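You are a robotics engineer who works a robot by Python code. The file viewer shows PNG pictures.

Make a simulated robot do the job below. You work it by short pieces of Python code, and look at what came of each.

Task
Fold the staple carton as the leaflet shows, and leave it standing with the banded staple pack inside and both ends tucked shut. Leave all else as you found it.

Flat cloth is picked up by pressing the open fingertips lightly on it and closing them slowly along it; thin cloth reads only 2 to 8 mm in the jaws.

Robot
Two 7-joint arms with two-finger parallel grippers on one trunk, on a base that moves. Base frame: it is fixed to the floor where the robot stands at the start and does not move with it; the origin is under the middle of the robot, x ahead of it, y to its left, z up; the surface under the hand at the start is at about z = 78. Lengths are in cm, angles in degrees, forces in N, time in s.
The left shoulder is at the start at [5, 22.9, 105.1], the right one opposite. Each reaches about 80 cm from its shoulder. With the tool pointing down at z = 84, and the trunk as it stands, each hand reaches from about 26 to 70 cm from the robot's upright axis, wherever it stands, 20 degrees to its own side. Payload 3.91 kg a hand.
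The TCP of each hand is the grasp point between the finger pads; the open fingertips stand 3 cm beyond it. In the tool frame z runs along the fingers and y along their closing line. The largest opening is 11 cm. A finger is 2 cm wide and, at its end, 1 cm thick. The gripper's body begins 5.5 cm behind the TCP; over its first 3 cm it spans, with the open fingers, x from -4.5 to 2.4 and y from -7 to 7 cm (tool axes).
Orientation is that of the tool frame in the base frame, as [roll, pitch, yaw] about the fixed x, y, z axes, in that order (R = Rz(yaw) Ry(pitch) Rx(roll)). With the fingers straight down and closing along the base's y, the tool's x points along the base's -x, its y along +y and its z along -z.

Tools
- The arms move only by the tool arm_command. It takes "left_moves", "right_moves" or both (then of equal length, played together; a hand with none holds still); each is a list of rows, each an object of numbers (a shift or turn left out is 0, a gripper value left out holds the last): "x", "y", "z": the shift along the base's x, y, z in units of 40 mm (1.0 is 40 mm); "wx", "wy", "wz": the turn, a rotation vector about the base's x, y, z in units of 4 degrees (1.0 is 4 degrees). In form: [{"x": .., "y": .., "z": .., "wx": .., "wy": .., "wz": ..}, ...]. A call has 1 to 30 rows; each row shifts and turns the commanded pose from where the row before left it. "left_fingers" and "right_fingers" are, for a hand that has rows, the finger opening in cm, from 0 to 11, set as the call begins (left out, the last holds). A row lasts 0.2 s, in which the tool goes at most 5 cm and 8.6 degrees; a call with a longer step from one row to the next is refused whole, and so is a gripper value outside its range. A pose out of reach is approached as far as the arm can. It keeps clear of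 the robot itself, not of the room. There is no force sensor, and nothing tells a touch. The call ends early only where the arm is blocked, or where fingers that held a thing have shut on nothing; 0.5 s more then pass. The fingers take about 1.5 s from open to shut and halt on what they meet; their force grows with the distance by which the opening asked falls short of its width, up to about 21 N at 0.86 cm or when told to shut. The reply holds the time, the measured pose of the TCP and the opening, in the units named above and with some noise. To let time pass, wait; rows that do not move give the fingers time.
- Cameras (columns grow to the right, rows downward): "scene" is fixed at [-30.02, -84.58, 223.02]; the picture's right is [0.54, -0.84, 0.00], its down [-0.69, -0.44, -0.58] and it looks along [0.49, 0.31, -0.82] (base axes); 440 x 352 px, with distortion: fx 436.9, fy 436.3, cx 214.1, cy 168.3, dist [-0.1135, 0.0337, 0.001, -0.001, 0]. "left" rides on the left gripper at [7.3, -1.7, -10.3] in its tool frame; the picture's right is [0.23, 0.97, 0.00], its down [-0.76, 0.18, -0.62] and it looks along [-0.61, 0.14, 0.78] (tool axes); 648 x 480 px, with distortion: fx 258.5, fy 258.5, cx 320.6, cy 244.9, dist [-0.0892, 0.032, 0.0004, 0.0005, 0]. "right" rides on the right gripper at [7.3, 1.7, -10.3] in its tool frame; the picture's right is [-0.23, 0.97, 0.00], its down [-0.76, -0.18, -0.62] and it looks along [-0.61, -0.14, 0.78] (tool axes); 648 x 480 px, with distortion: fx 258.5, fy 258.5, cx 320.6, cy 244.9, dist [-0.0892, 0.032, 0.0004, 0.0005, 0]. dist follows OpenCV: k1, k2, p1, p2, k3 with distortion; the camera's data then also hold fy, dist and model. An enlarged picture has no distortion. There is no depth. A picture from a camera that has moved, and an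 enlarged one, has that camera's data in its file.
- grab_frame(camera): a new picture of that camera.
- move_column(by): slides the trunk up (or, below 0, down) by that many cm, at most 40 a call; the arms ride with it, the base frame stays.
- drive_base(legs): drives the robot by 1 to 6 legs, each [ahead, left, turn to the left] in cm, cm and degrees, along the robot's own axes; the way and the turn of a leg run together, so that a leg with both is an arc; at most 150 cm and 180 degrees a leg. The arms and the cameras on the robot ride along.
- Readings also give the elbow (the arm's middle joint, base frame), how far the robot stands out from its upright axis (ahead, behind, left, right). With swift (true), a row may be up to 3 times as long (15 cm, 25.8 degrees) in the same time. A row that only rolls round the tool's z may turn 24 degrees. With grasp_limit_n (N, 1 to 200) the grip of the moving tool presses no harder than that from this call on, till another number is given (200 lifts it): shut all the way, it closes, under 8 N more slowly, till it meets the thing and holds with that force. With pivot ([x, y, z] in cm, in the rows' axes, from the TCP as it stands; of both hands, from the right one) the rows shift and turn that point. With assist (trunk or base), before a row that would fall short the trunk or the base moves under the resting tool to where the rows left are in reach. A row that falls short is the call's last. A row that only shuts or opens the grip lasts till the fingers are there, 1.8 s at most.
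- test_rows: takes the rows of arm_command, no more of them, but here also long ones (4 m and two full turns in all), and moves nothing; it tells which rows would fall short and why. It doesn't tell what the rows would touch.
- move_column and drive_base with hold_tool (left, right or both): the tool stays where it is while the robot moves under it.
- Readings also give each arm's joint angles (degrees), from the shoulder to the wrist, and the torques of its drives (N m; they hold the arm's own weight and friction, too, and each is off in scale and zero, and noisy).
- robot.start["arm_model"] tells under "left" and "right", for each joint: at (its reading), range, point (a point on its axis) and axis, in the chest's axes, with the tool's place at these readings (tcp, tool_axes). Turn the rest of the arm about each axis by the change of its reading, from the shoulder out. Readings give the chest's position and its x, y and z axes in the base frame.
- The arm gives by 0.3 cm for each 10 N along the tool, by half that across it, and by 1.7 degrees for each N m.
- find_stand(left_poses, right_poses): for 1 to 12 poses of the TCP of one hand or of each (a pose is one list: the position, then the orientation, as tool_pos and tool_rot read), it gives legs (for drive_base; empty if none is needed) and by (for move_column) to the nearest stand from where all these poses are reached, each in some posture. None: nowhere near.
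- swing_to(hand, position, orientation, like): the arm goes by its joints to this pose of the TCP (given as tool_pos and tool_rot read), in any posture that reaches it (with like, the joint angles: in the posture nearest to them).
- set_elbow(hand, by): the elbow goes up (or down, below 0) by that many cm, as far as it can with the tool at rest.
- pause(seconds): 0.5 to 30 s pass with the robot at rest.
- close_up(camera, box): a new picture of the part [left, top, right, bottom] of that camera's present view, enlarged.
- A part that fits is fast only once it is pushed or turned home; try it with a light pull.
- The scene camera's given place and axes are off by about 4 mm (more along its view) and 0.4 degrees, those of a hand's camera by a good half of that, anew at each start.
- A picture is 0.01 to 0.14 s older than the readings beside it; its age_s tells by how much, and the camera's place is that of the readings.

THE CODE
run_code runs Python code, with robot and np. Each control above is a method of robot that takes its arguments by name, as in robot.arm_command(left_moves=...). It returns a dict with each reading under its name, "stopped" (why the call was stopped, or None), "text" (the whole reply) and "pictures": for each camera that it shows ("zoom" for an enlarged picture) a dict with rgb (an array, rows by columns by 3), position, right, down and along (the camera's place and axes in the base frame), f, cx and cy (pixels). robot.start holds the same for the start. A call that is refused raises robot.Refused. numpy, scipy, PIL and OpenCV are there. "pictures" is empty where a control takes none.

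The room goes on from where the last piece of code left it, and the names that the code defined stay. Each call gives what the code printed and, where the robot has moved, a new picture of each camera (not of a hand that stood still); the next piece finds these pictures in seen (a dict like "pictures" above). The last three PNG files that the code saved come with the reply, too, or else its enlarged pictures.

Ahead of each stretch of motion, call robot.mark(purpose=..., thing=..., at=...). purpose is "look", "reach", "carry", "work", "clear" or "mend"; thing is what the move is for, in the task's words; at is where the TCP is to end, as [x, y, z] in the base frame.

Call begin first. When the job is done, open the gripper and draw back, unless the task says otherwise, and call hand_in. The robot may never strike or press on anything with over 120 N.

Request:
begin()

```text
The code runs in /workdir/runs/start0.
clock: 0.0
left_tool_pos: [35.23, 1.59, 94.63]
left_tool_rot: [-180.0, 0.1, -180.0]
left_grip_width: 10.99
left_joint angles: [80.4, 14.3, -64.1, 110.8, 89.2, -115.2, 94.2]
left_joint torques: [12.3, -0.27, 5.19, 0.46, 0.04, -0.05, 0.01]
left_elbow: [35.31, 28.86, 100.79]
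right_tool_pos: [37.0, -34.58, 103.13]
right_tool_rot: [-180.0, -0.1, 179.9]
right_grip_width: 10.97
right_joint angles: [-11.2, 123.5, 24.5, 110.5, 124.3, -87.8, 30.4]
right_joint torques: [6.05, 7.53, 5.48, -2.79, 0.05, 0.03, 0.01]
right_elbow: [10.37, -48.47, 122.08]
trunk travel left (down, up): [-27.1, 23.2]
robot x, y, heading: [-0.28, 0.23, -0.0]
stands out: [41.6, 29.5, 34.9, 55.7]
chest position: [-0.03, 0.06, 105.06]
chest axes: [[1.0, 0.0, 0.0], [0.0, 1.0, 0.0], [0.0, 0.0, 1.0]]
at 0 s; pictures: scene, right, left
```

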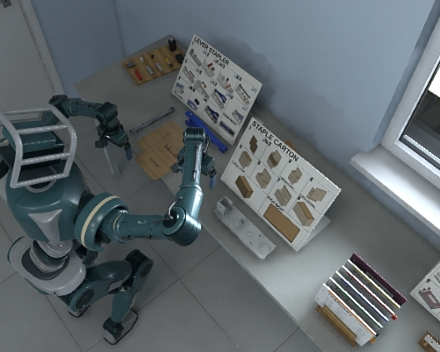

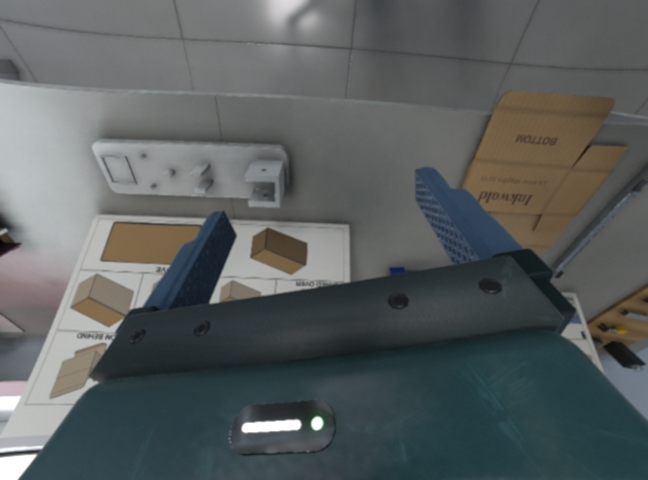

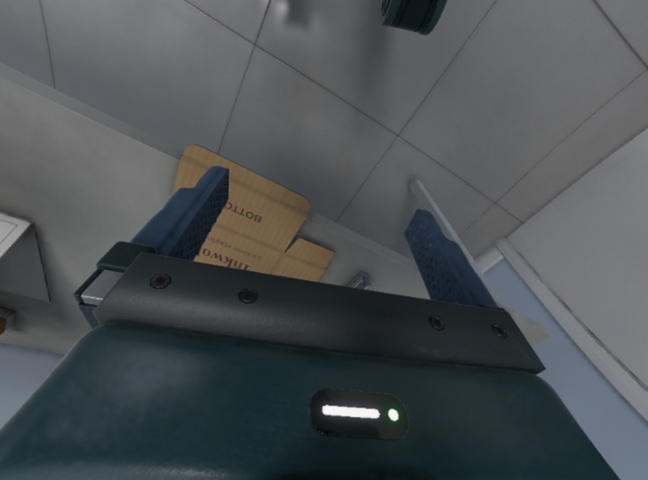

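```python
from PIL import Image
def save(p,name,scale=1):
    im=Image.fromarray(p['rgb'] if isinstance(p,dict) else p)
    if scale!=1: im=im.resize((int(im.width*scale),int(im.height*scale)),Image.LANCZOS)
    im.save(name)
r=robot.close_up(camera='scene',box=[215,110,345,255]); print(r['text']); save(r['pictures']['zoom'],'a.png')
r=robot.close_up(camera='scene',box=[100,90,230,200]); save(r['pictures']['zoom'],'b.png')
r=robot.close_up(camera='scene',box=[200,180,290,270]); save(r['pictures']['zoom'],'c.png')
print(r['pictures']['zoom'].keys(), r['pictures']['zoom']['rgb'].shape)
print(robot.start.keys())
print(robot.start['arm_model'])
```

```text
2.38 times; it has an f, cx and cy of its own
dict_keys(['position', 'right', 'down', 'along', 'f', 'cx', 'cy', 'age_s', 'rgb']) (351, 440, 3)
dict_keys(['stopped', 'text', 'clock', 'left_tool_pos', 'left_tool_rot', 'left_grip_width', 'left_joint angles', 'left_joint torques', 'left_elbow', 'right_tool_pos', 'right_tool_rot', 'right_grip_width', 'right_joint angles', 'right_joint torques', 'right_elbow', 'trunk travel left (down, up)', 'robot x, y, heading', 'stands out', 'chest position', 'chest axes', 'pictures', 'arm_model'])
{'left': {'at': [80.36, 14.26, -64.12, 110.77, 89.23, -115.17, 94.21], 'range': [[-66.0, 170.0], [-23.0, 147.0], [-147.0, 147.0], [2.0, 144.0], [-164.0, 164.0], [-115.0, 115.0], [-172.0, 172.0]], 'point': [[5.0, 16.46, 0.0], [5.0, 22.9, 0.0], [13.89, 25.19, -1.51], [35.2, 28.79, -4.25], [36.56, 19.97, -0.19], [35.21, 1.55, 8.49], [35.21, 1.55, 2.99]], 'axis': [[0.0, -1.0, 0.0], [0.1675, 0.0, 0.9859], [-0.9555, -0.2463, 0.1623], [-0.0447, -0.4231, -0.905], [0.0663, 0.9026, -0.4253], [-0.9973, 0.0733, 0.0002], [0.0002, 0.0, 1.0]], 'slides': [False, False, False, False, False, False, False], 'tcp': [35.21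, 1.55, -10.51], 'tool_axes': [[-1.0, -0.0001, 0.0002], [-0.0001, 1.0, 0.0], [-0.0002, 0.0, -1.0]]}, 'right': {'at': [-11.21, 123.48, 24.45, 110.48, 124.32, -87.83, 30.38], 'range': [[-66.0, 170.0], [-23.0, 147.0], [-147.0, 147.0], [2.0, 144.0], [-164.0, 164.0], [-115.0, 115.0], [-172.0, 172.0]], 'point': [[5.0, -16.46, 0.0], [5.0, -22.9, 0.0], [6.0, -30.66, 5.03], [10.24, -48.3, 17.1], [19.39, -44.85, 17.86], [36.97, -34.53, 17.09], [36.97, -34.53, 11.59]], 'axis': [[0.0, -1.0, 0.0], [-0.9809, 0.0, 0.1944], [0.1072, -0.8341, 0.5411], [-0.2584, 0.5022, 0.8253], [0.8618, 0.5058, -0.0379], [0.5061, -0.8625, 0.0002], [0.0001, -0.0001, -1.0]], 'slides': [False, False, False, False, False, False, False], 'tcp': [36.97, -34.53, -1.91], 'tool_axes': [[-1.0, -0.0004, -0.0001], [-0.0004, 1.0, -0.0001], [0.0001, -0.0001, -1.0]]}}
at 0 s; pictures: a.png, b.png, c.png
```

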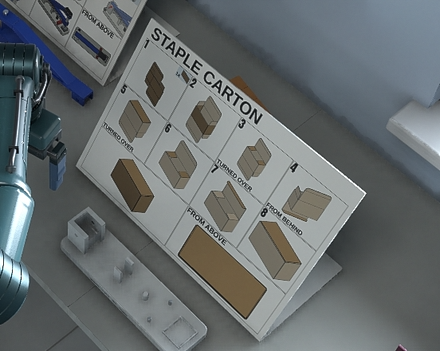

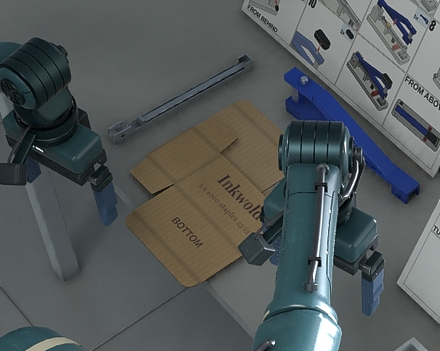

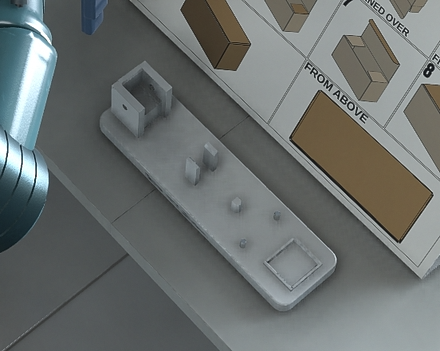

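```python
import cv2
def ray(p,u,v):
    f=p['f']; fy=p.get('fy',f)
    if 'dist' in p and p['dist'] is not None:
        K=np.array([[f,0,p['cx']],[0,fy,p['cy']],[0,0,1.]])
        xy=cv2.undistortPoints(np.array([[[u,v]]],float),K,np.array(p['dist'],float))[0,0]
    else: xy=np.array([(u-p['cx'])/f,(v-p['cy'])/fy])
    d=np.array(p['along'])+xy[0]*np.array(p['right'])+xy[1]*np.array(p['down'])
    return np.array(p['position'],float),d/np.linalg.norm(d)
def onz(p,u,v,z):
    o,d=ray(p,u,v); return o+d*(z-o[2])/d[2]
def proj(p,P):
    P=np.atleast_2d(np.array(P,float))-np.array(p['position'])
    R=np.array([p['right'],p['down'],p['along']],float)
    c=P@R.T
    x=c[:,0]/c[:,2]; y=c[:,1]/c[:,2]
    if p.get('dist') is not None:
        k1,k2,p1,p2,k3=p['dist']; r2=x*x+y*y; s=1+k1*r2+k2*r2*r2+k3*r2**3
        x,y=x*s+2*p1*x*y+p2*(r2+2*x*x), y*s+p1*(r2+2*y*y)+2*p2*x*y
    return np.stack([p['f']*x+p['cx'],p.get('fy',p['f'])*y+p['cy']],1)
def zoom(cam,box):
    return robot.close_up(camera=cam,box=[int(b) for b in box])['pictures']['zoom']
S=robot.start['pictures']['scene']
print({k:v for k,v in S.items() if k!='rgb'})
# mosaic
def mosaic(cam,base,box,sc=6,tw=72,th=57):
    l,t,r_,b=box
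    W=int((r_-l)*sc);H=int((b-t)*sc)
    uu,vv=np.meshgrid(l+np.arange(W)/sc,t+np.arange(H)/sc)
    K=np.array([[base['f'],0,base['cx']],[0,base.get('fy',base['f']),base['cy']],[0,0,1.]])
    xy=cv2.undistortPoints(np.stack([uu,vv],-1).reshape(-1,1,2),K,np.array(base['dist'],float))[:,0]
    D=np.array(base['along'])+xy[:,:1]*np.array(base['right'])+xy[:,1:]*np.array(base['down'])
    out=np.zeros((H,W,3));wt=np.zeros((H,W))
    for x in np.arange(l-4,r_,tw-12):
        for y in np.arange(t-4,b,th-12):
            z=zoom(cam,[x,y,x+tw,y+th])
            q=proj(z,np.array(z['position'])+D*100).reshape(H,W,2).astype(np.float32)
            h,w=z['rgb'].shape[:2]
            m=np.clip(np.minimum(np.minimum(q[...,0],w-1-q[...,0]),np.minimum(q[...,1],h-1-q[...,1])),0,30)
            out+=cv2.remap(z['rgb'],q[...,0],q[...,1],cv2.INTER_CUBIC)*m[...,None]; wt+=m
    return (out/np.maximum(wt,1e-6)[...,None]).clip(0,255).astype(np.uint8)
M=mosaic('scene',S,[215,110,345,255],sc=8)
save(M,'a.png')
```

```text
{'position': array([-30.02, -84.58, 223.02]), 'right': array([ 0.5403, -0.8415,  0.    ]), 'down': array([-0.6865, -0.4407, -0.5783]), 'along': array([ 0.4867,  0.3124, -0.8158]), 'f': 436.9, 'cx': 214.1, 'cy': 168.3, 'fy': 436.3, 'dist': array([-0.1135,  0.0337,  0.001 , -0.001 ,  0.    ]), 'model': 'radial', 'age_s': 0.024}
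at 0 s; pictures: a.png
```

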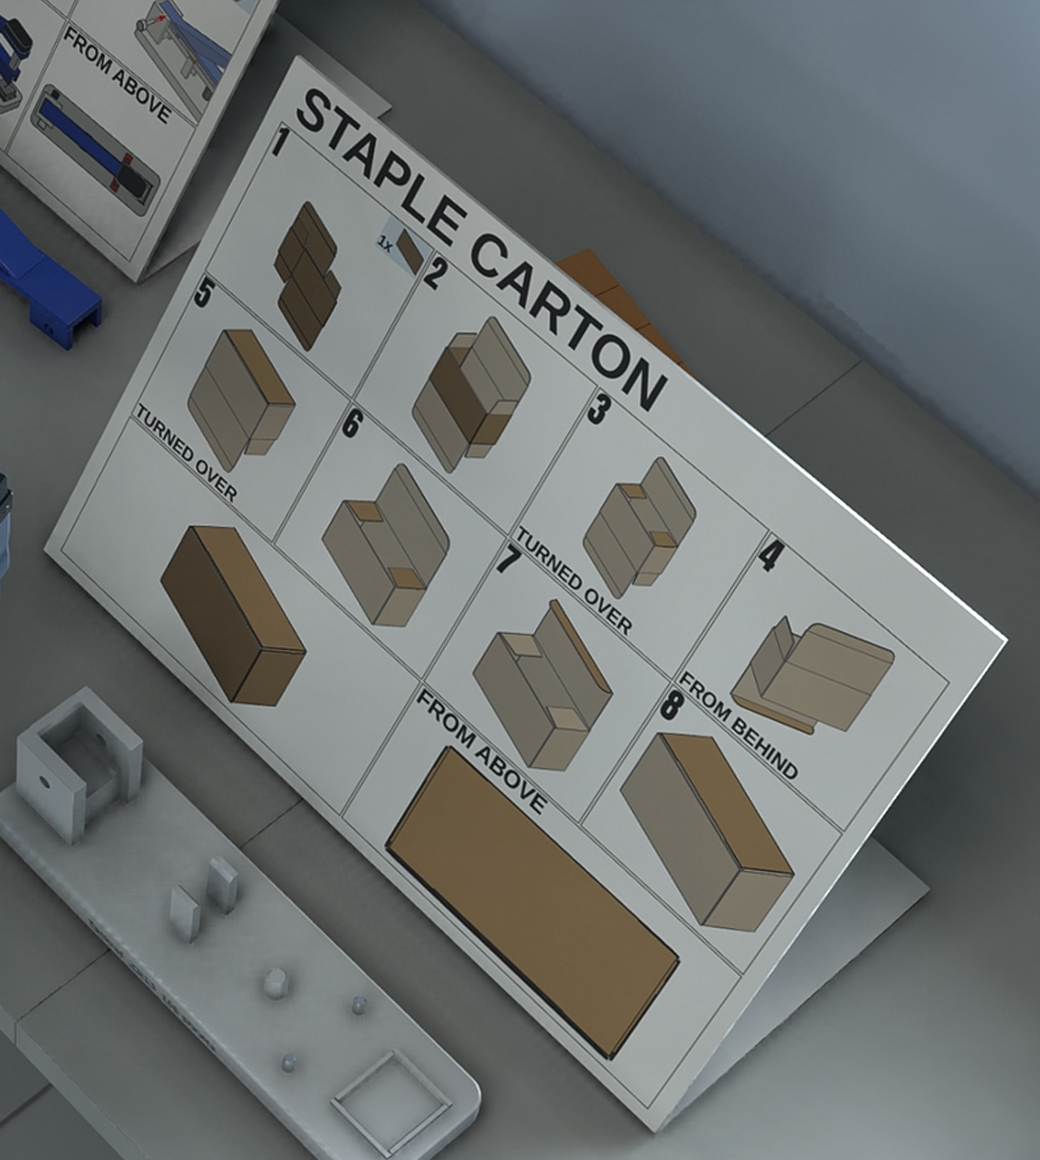

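```python
src=np.float32([[297,57],[1006,640],[655,1131],[45,551]])
H=cv2.getPerspectiveTransform(src,np.float32([[0,0],[1400,0],[1400,1050],[0,1050]]))
save(cv2.warpPerspective(M,H,(1400,1050),flags=cv2.INTER_CUBIC),'a.png')
M2=mosaic('scene',S,[90,25,270,195],sc=6)
save(M2,'b.png')
M3=mosaic('scene',S,[290,220,420,335],sc=6) if False else None
save(zoom('scene',[280,220,440,352]),'c.png',2)
```

```text
at 0 s; pictures: a.png, b.png, c.png
```

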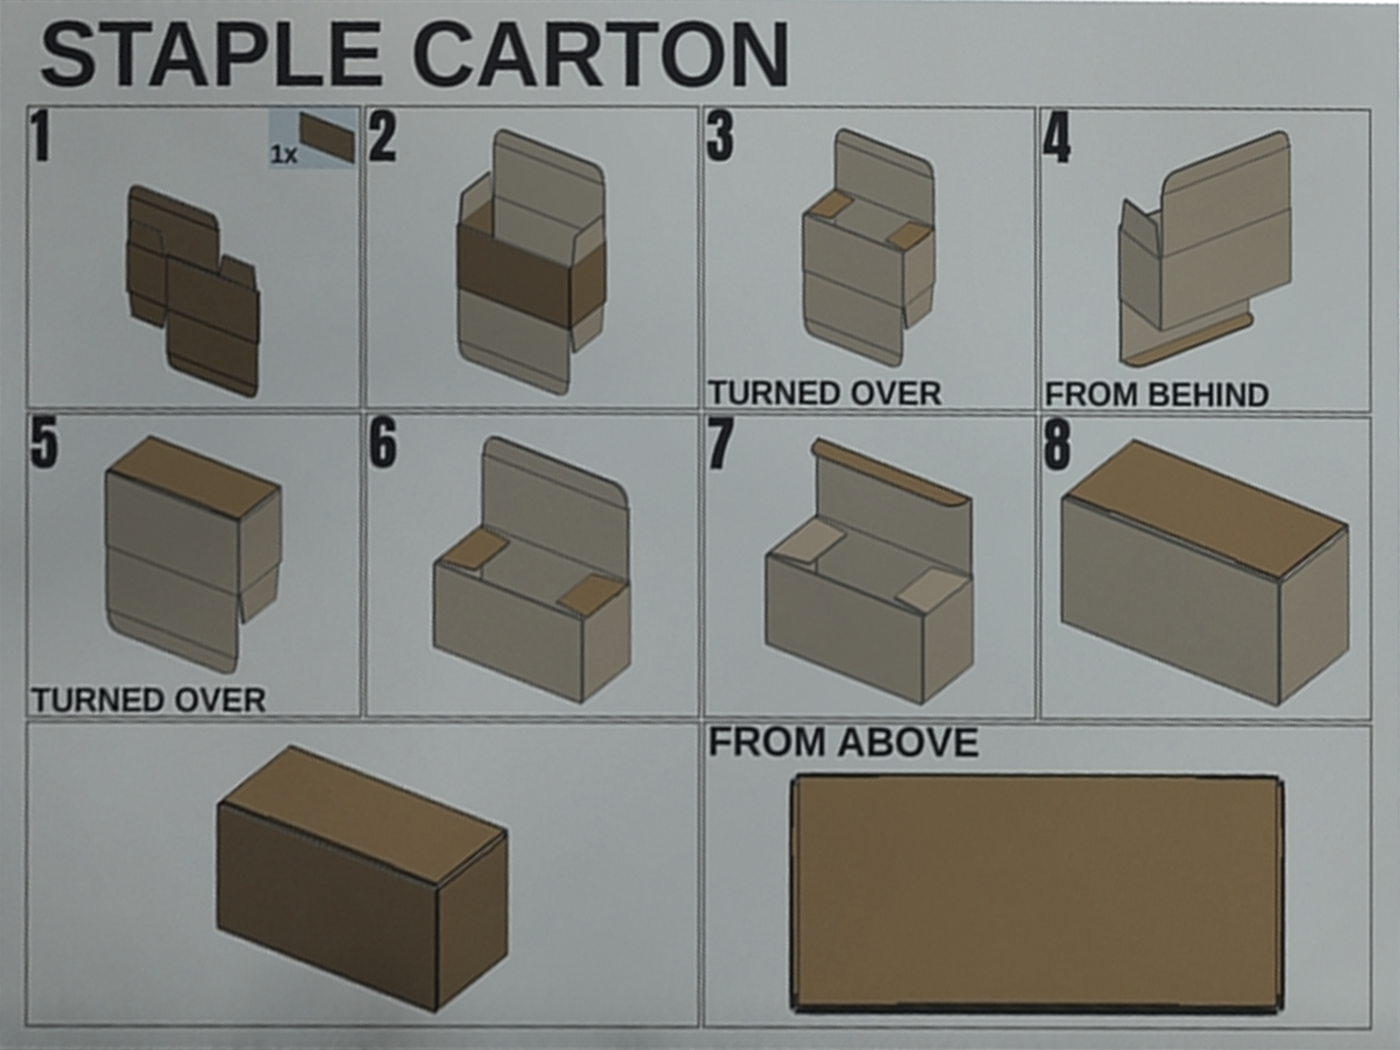

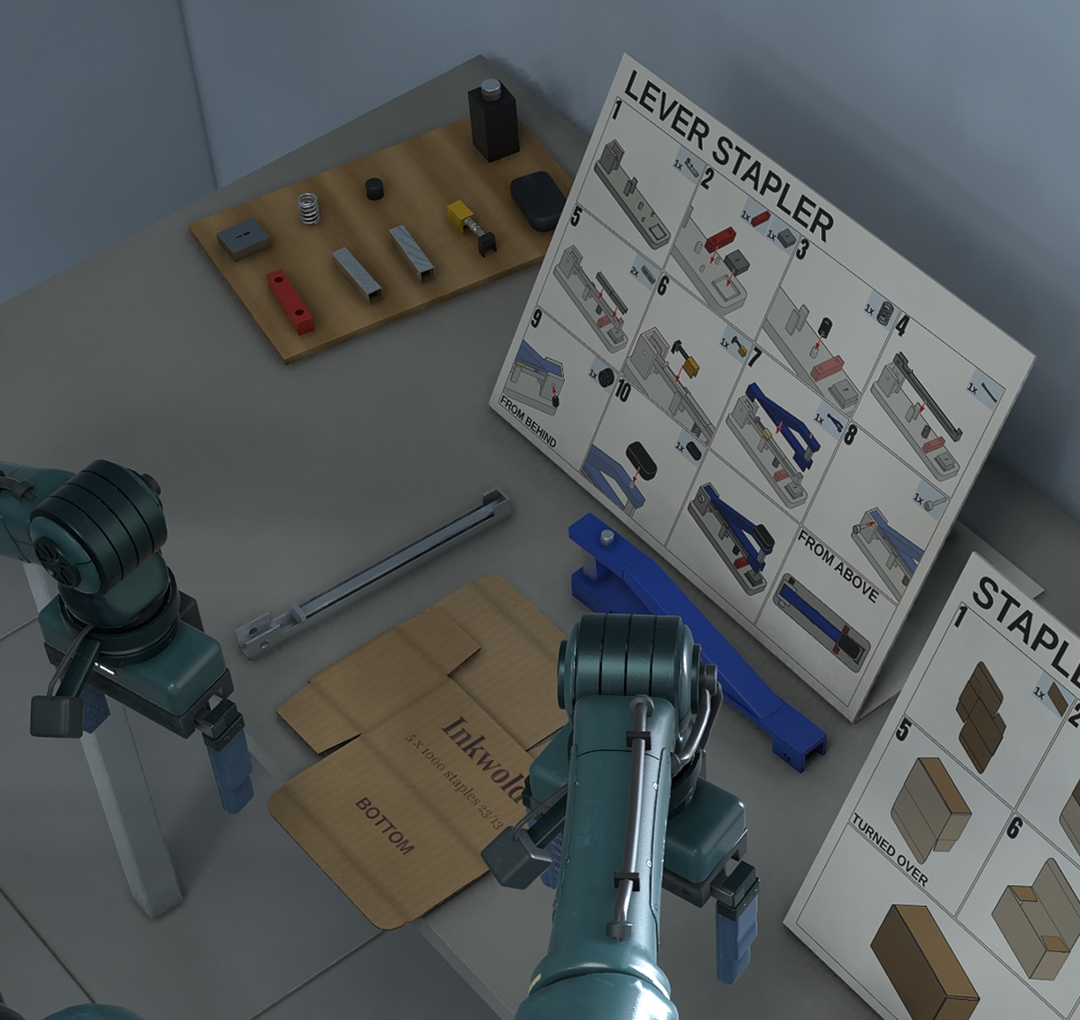

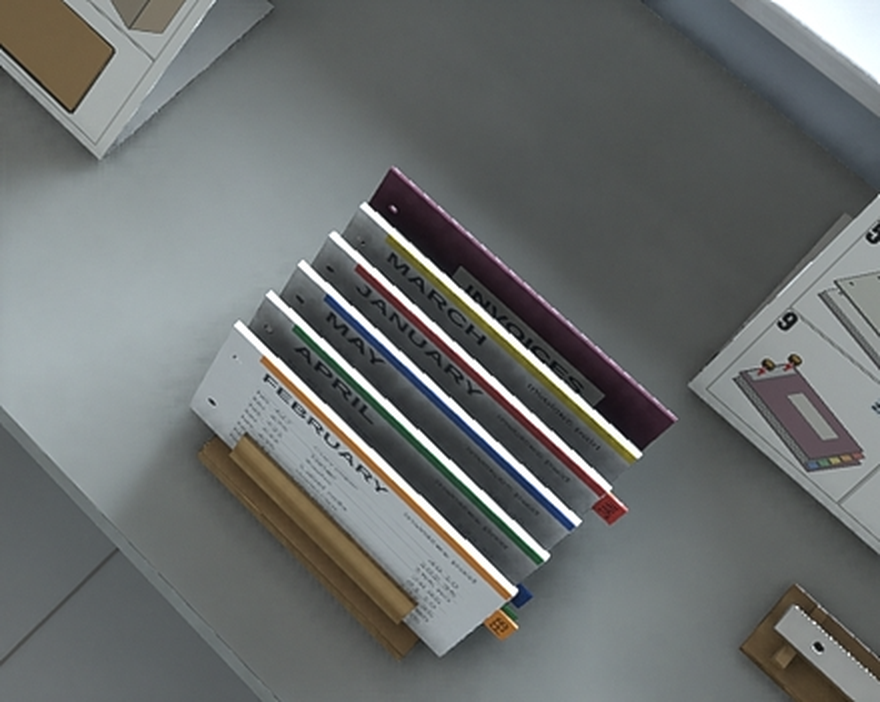

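```python
R0=robot.start['pictures']['right']; L0=robot.start['pictures']['left']
zr=zoom('right',[400,70,648,290]); save(zr,'a.png',1.6)
zl=zoom('left',[130,120,390,310]); save(zl,'b.png',1.6)
save(zoom('right',[0,60,420,480]),'c.png',1.6)
```

```text
at 0 s; pictures: a.png, b.png, c.png
```

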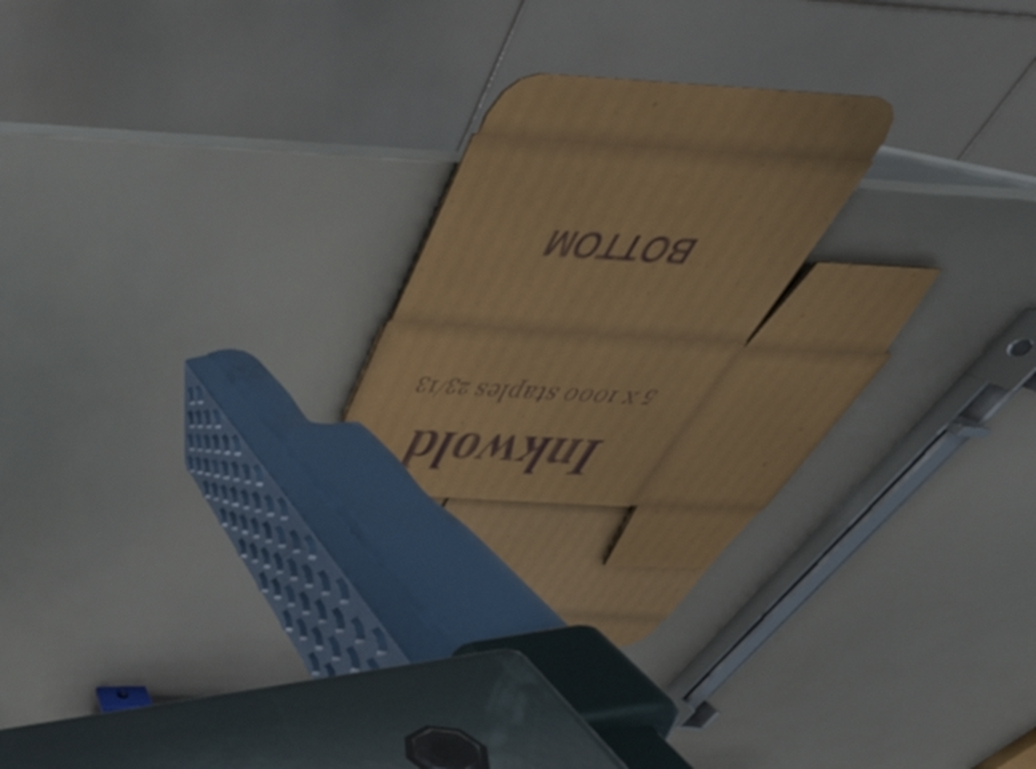

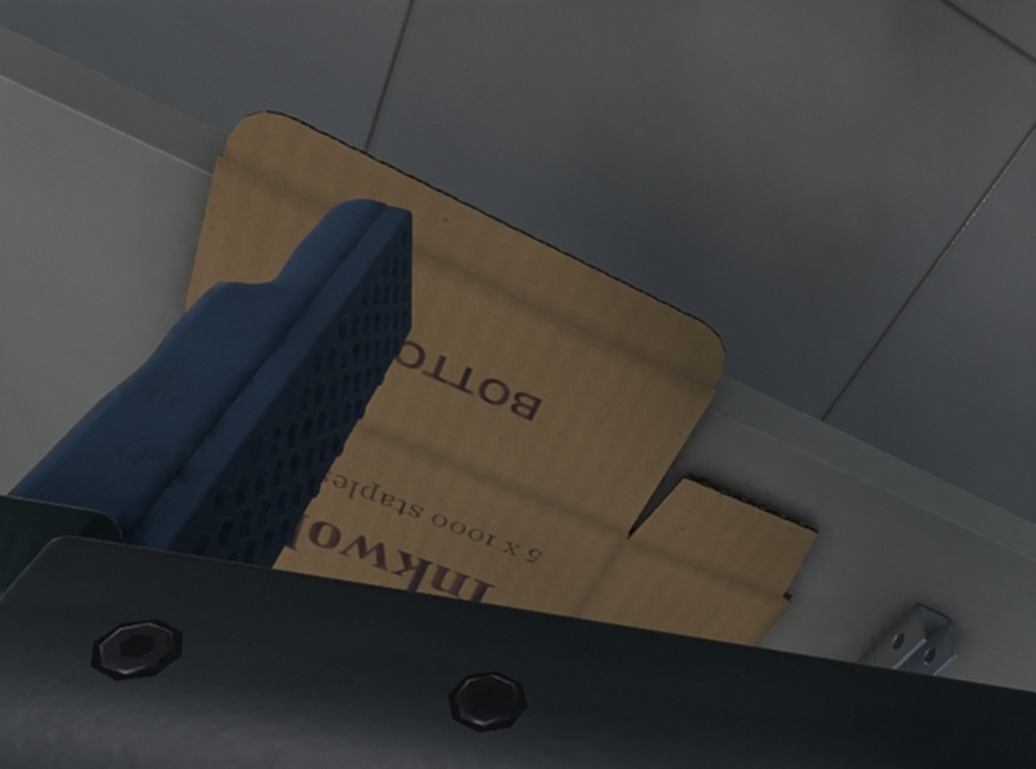

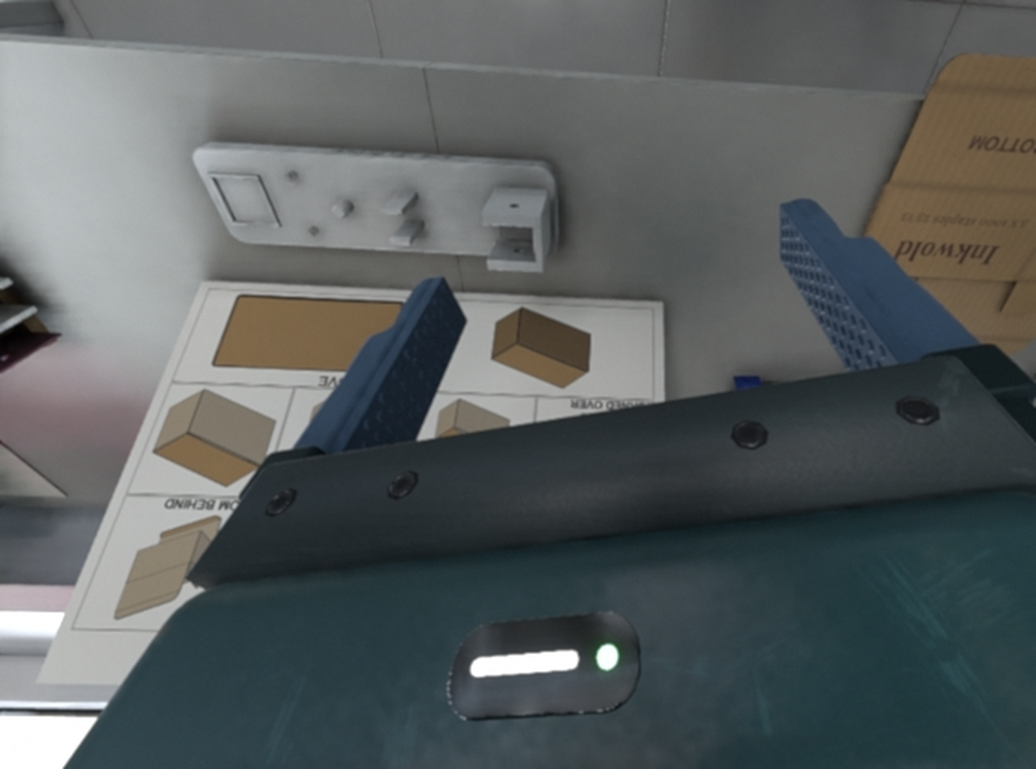

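```python
save(S,'a.png',3)
save(zoom('left',[0,180,200,400]),'b.png',1.5)
save(zoom('scene',[270,125,330,175]),'c.png',2)
```

```text
at 0 s; pictures: a.png, b.png, c.png
```

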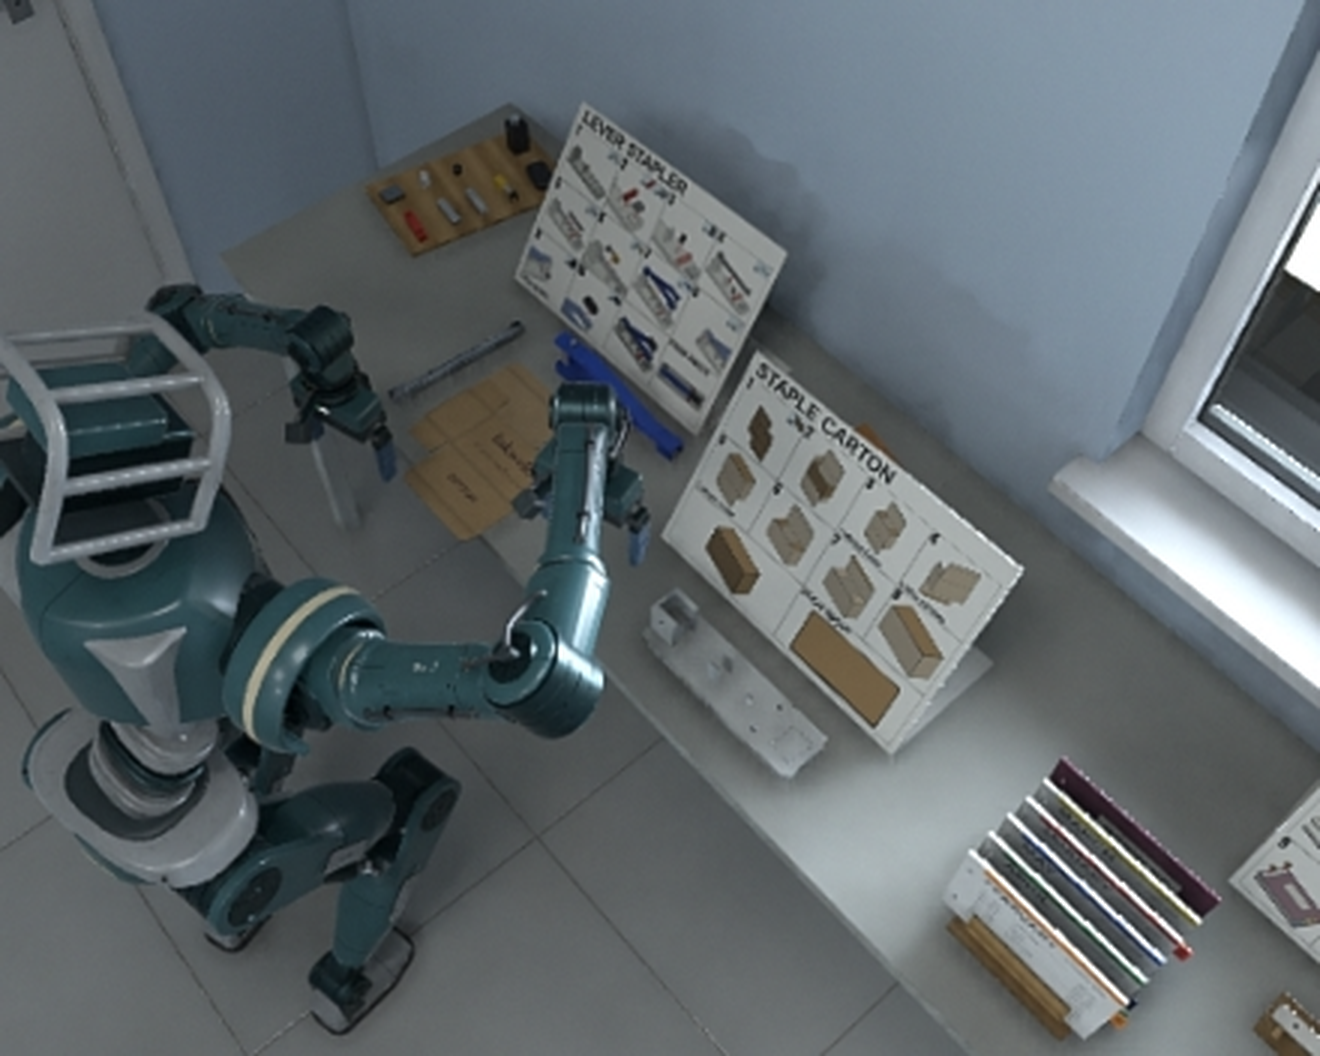

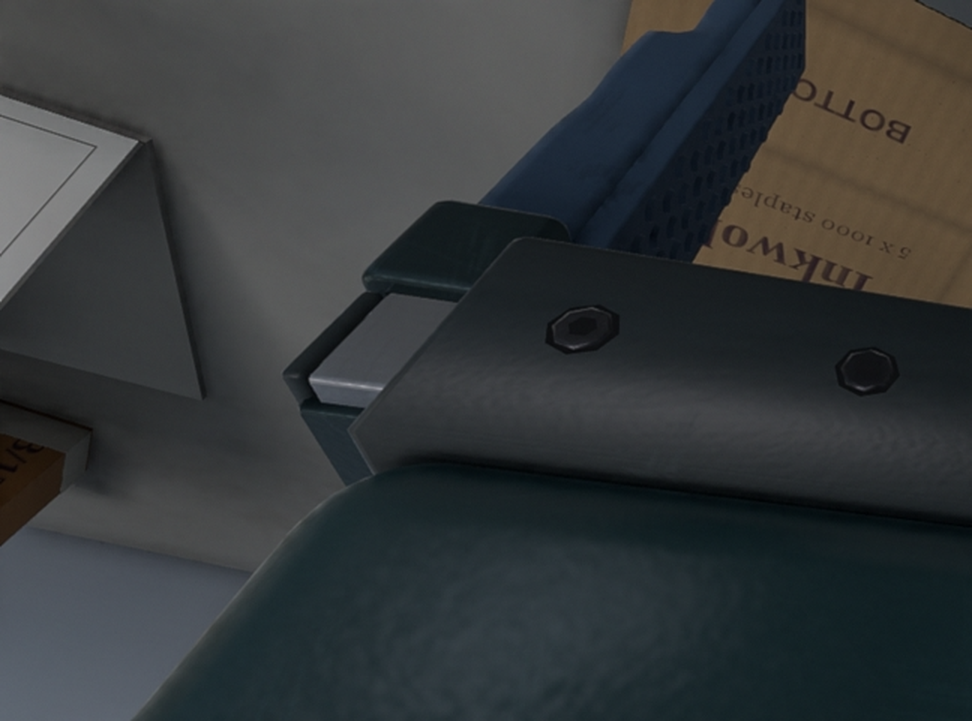

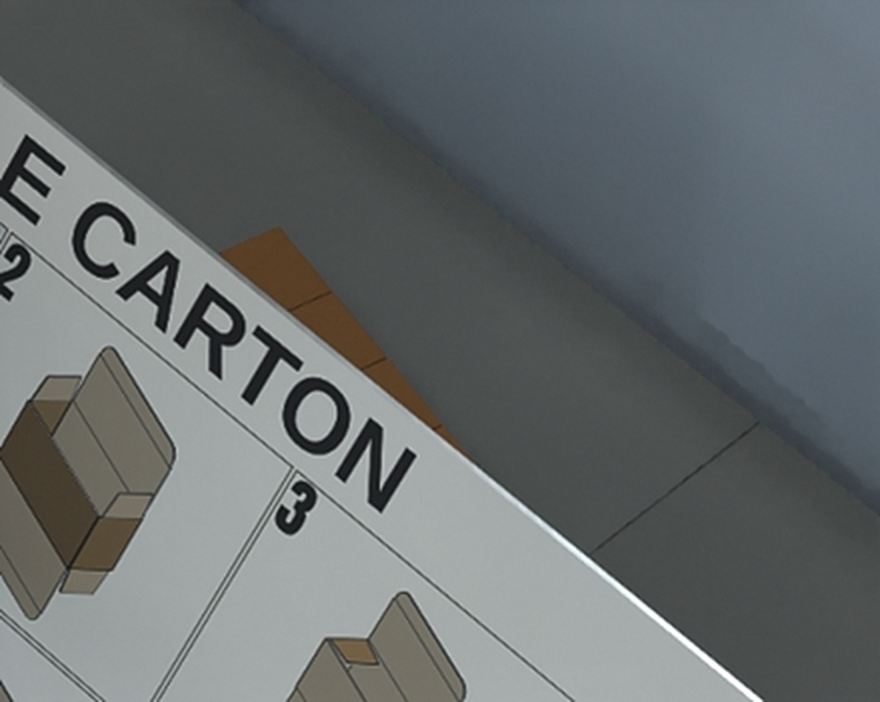

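```python
def tri(*obs):
    A=np.zeros((3,3));b=np.zeros(3);rs=[]
    for p,u,v in obs:
        o,d=ray(p,u,v);Q=np.eye(3)-np.outer(d,d);A+=Q;b+=Q@o;rs.append((o,d))
    P=np.linalg.solve(A,b)
    return P.round(2),[round(float(np.linalg.norm(np.cross(P-o,d))),2) for o,d in rs]
np.set_printoptions(suppress=True,precision=2,linewidth=150)
def m2(u,v): return (S,90+u/6,25+v/6)
def s16(p,u,v): return (p,(u+.5)/1.6-.5,(v+.5)/1.6-.5)
print(tri(s16(zr,815,263),s16(zl,686,478),m2(318,754)))
print(tri(s16(zr,940,268),s16(zl,817,531),m2(276,713)))
print(tri(s16(zr,747,344),s16(zl,630,537),m2(361,735)))
print(tri(s16(zr,655,104),s16(zl,446,219)))
print(tri(s16(zr,473,134),s16(zl,218,155),m2(422,916)))
def ortho(p,xr,yr,z,sc=25,grid=True):
    xs=xr[1]-np.arange(int((xr[1]-xr[0])*sc))/sc; ys=yr[1]-np.arange(int((yr[1]-yr[0])*sc))/sc
    Y,X=np.meshgrid(ys,xs)
    q=proj(p,np.stack([X,Y,X*0+z],-1).reshape(-1,3)).reshape(*X.shape,2).astype(np.float32)
    im=cv2.remap(p['rgb'],q[...,0],q[...,1],cv2.INTER_CUBIC).copy()
    if grid:
        for x in range(int(np.ceil(xr[0]/5))*5,int(xr[1])+1,5):
            for y in range(int(np.ceil(yr[0]/5))*5,int(yr[1])+1,5):
                c=(int((yr[1]-y)*sc),int((xr[1]-x)*sc))
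                cv2.drawMarker(im,c,(255,255,0),cv2.MARKER_CROSS,6,1)
                if x%10==0 and y%10==0: cv2.putText(im,f'{x},{y}',(c[0]+3,c[1]-3),0,0.4,(255,255,0),1)
    return im
zs=zoom('scene',[120,105,215,185])
save(ortho(zs,(28,72),(-22,18),78.5,22),'a.png')
save(ortho(zr,(28,72),(-22,18),78.5,22),'b.png')
zz=zoom('scene',[70,20,400,300])
save(ortho(zz,(20,110),(-90,65),78,8),'c.png')
```

```text
(array([48.29,  1.68, 77.72]), [0.34, 0.16, 0.44])
(array([49.58,  6.59, 77.76]), [0.37, 0.25, 0.53])
(array([51.28,  0.17, 77.82]), [0.4, 0.16, 0.5])
(array([40.61, -6.39, 78.14]), [0.12, 0.12])
(array([ 40.58, -12.78,  77.76]), [0.49, 0.33, 0.7])
at 0 s; pictures: a.png, b.png, c.png
```

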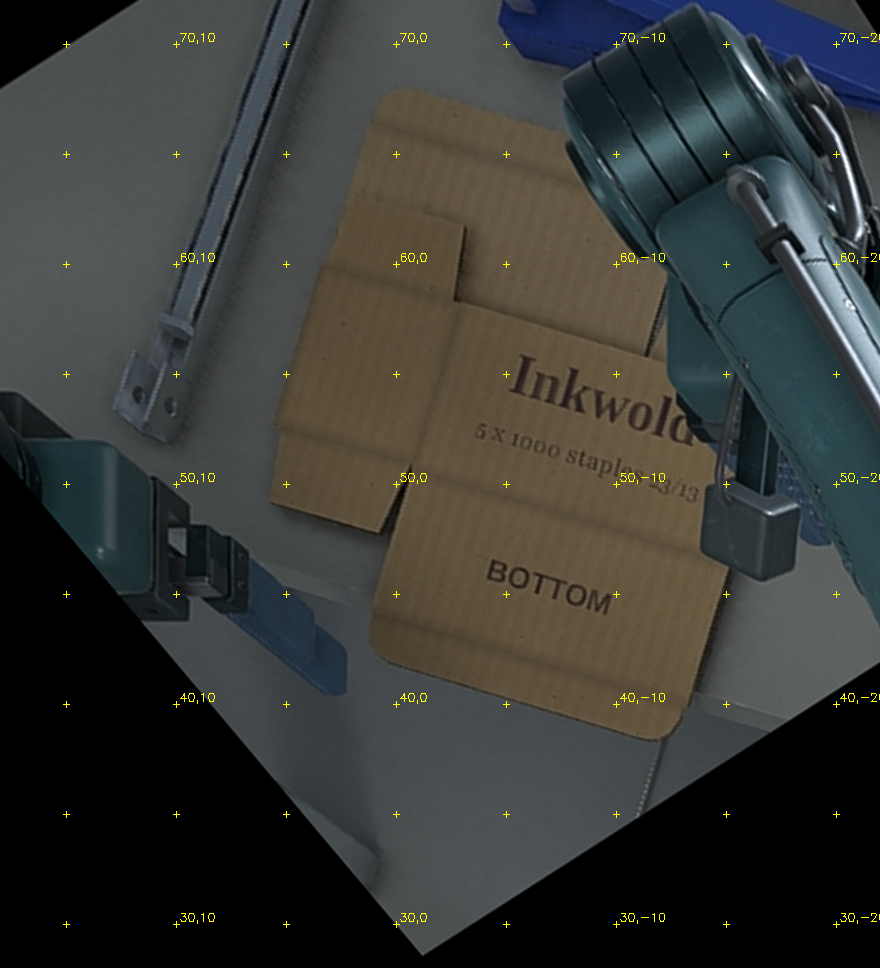

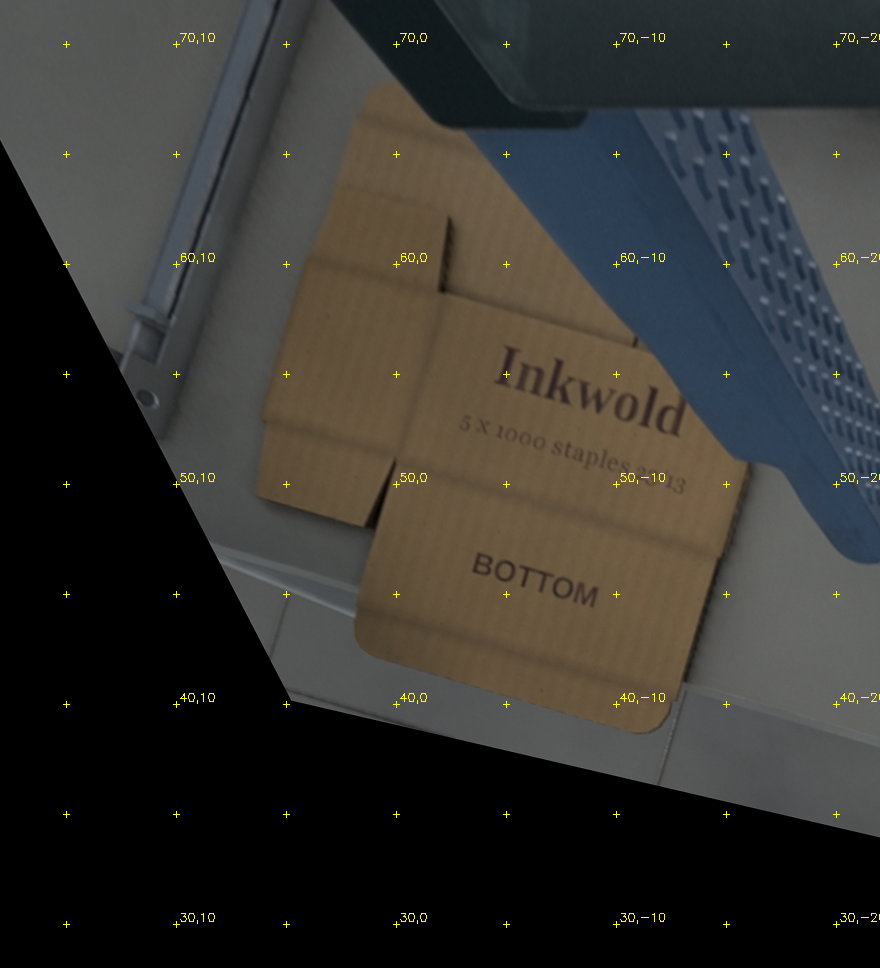

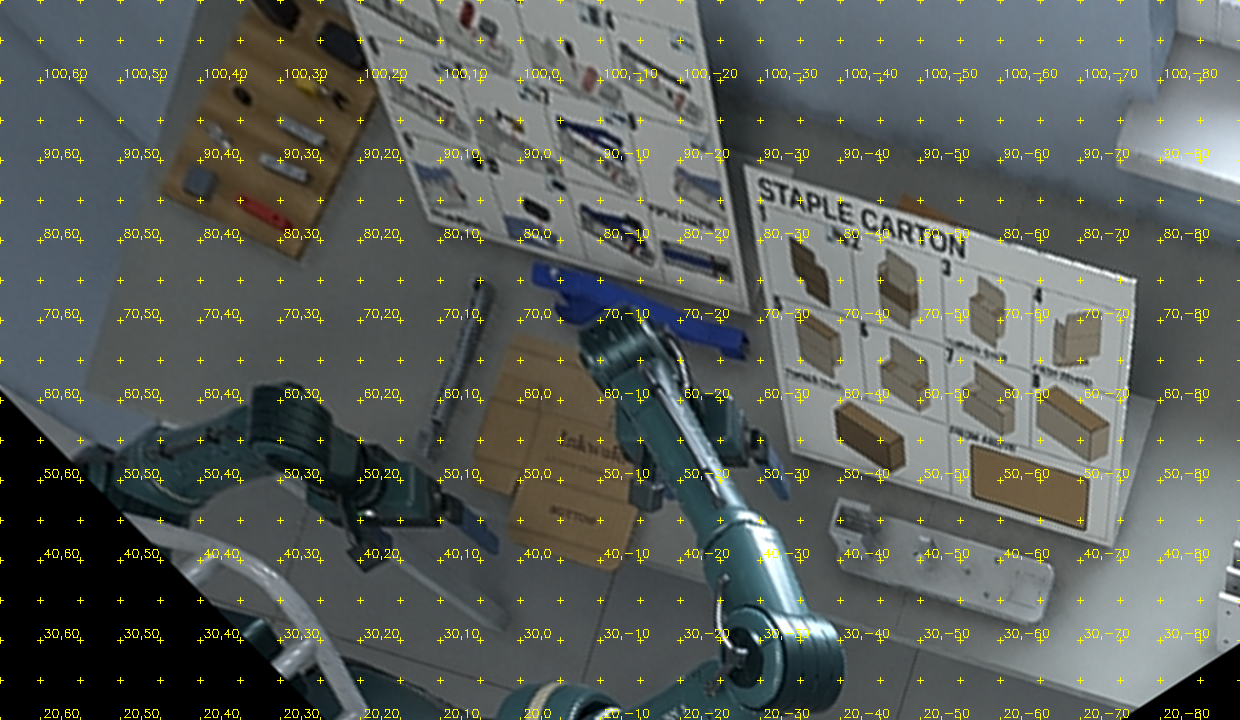

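```python
from scipy.spatial.transform import Rotation as Rot, Slerp
from scipy.optimize import least_squares
AM=robot.start['arm_model']
def fk(h,q,chest=None,full=False):
    m=AM[h];R=np.eye(3);t=np.zeros(3);pts=[]
    for i in range(7):
        a=np.array(m['axis'][i]);a=a/np.linalg.norm(a);p=np.array(m['point'][i])
        pts.append(R@p+t)
        th=np.radians(q[i]-m['at'][i]);Kx=np.array([[0,-a[2],a[1]],[a[2],0,-a[0]],[-a[1],a[0],0]])
        Ri=np.eye(3)+np.sin(th)*Kx+(1-np.cos(th))*Kx@Kx
        t=t+R@(p-Ri@p);R=R@Ri
    P=R@np.array(m['tcp'])+t;Rt=R@np.array(m['tool_axes']).T
    pts=np.array(pts)
    if chest is not None:
        cp,cR=chest;P=cR@P+cp;Rt=cR@Rt;pts=pts@cR.T+cp
    return (P,Rt,pts) if full else (P,Rt)
for h in ['left','right']:
    P,R,pts=fk(h,[0]*7,full=True);print(h,P,R,pts,sep='\n')
def m1(u,v): return (S,215+u/8,110+v/8)
for n,(u,v) in dict(bl=(45,551),br=(655,1131),sup=(929,888),wall=(860,362),edge=(18,1020)).items(): print(n,onz(*m1(u,v),77.6))
zp=zoom('left',[0,180,200,400])
print(tri(m1(45,551),(zp,146/1.5,140/1.5)))
for u,v in [(203,398),(86,470),(250,573),(40,528)]: print(onz(zp,u/1.5,v/1.5,77.6))
for z in [80,82,84]: print(onz(*m1(587,250),z))
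for z in [100,103,106]: print(onz(*m1(297,57),z),onz(*m1(1006,640),z))
zp2=zoom('left',[0,280,80,360]); save(np.clip(zp2['rgb']*2.0,0,255).astype(np.uint8),'a.png',1.5)
save(zoom('scene',[85,95,145,165]),'b.png',2.5)
save(zoom('scene',[165,120,230,195]),'c.png',2.5)
```

```text
left
[  5.   22.9 -80. ]
[[-1. -0.  0.]
 [-0.  1.  0.]
 [-0.  0. -1.]]
[[  5.    16.46   0.  ]
 [  5.    22.9    0.  ]
 [  5.    22.9   -9.3 ]
 [  7.    22.89 -31.  ]
 [  4.99  22.9  -40.59]
 [  5.    22.9  -61.  ]
 [  5.    22.9  -66.5 ]]
right
[  5.  -22.9 -80. ]
[[-1. -0.  0.]
 [-0.  1. -0.]
 [-0. -0. -1.]]
[[  5.   -16.46   0.  ]
 [  5.   -22.9    0.  ]
 [  5.   -22.9   -9.3 ]
 [  7.   -22.9  -31.  ]
 [  5.   -22.9  -40.6 ]
 [  5.   -22.9  -61.  ]
 [  5.   -22.9  -66.5 ]]
bl [ 53.77 -33.91  77.6 ]
br [ 41.88 -74.06  77.6 ]
sup [ 60.1  -79.51  77.6 ]
wall [ 87.02 -63.58  77.6 ]
edge [ 31.09 -46.74  77.6 ]
(array([ 54.07, -33.76,  77.32]), [0.13, 0.13])
[ 72.04 -38.61  77.6 ]
[ 81.08 -48.25  77.6 ]
[ 92.44 -43.88  77.6 ]
[ 89.04 -54.5   77.6 ]
[ 84.01 -48.6   80.  ]
[ 82.42 -49.1   82.  ]
[ 80.82 -49.61  84.  ]
[ 71.1  -36.74 100.  ] [ 58.89 -78.21 100.  ]
[ 68.63 -37.91 103.  ] [ 56.72 -78.36 103.  ]
[ 66.17 -39.07 106.  ] [ 54.55 -78.52 106.  ]
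at 0 s; pictures: a.png, b.png, c.png
```

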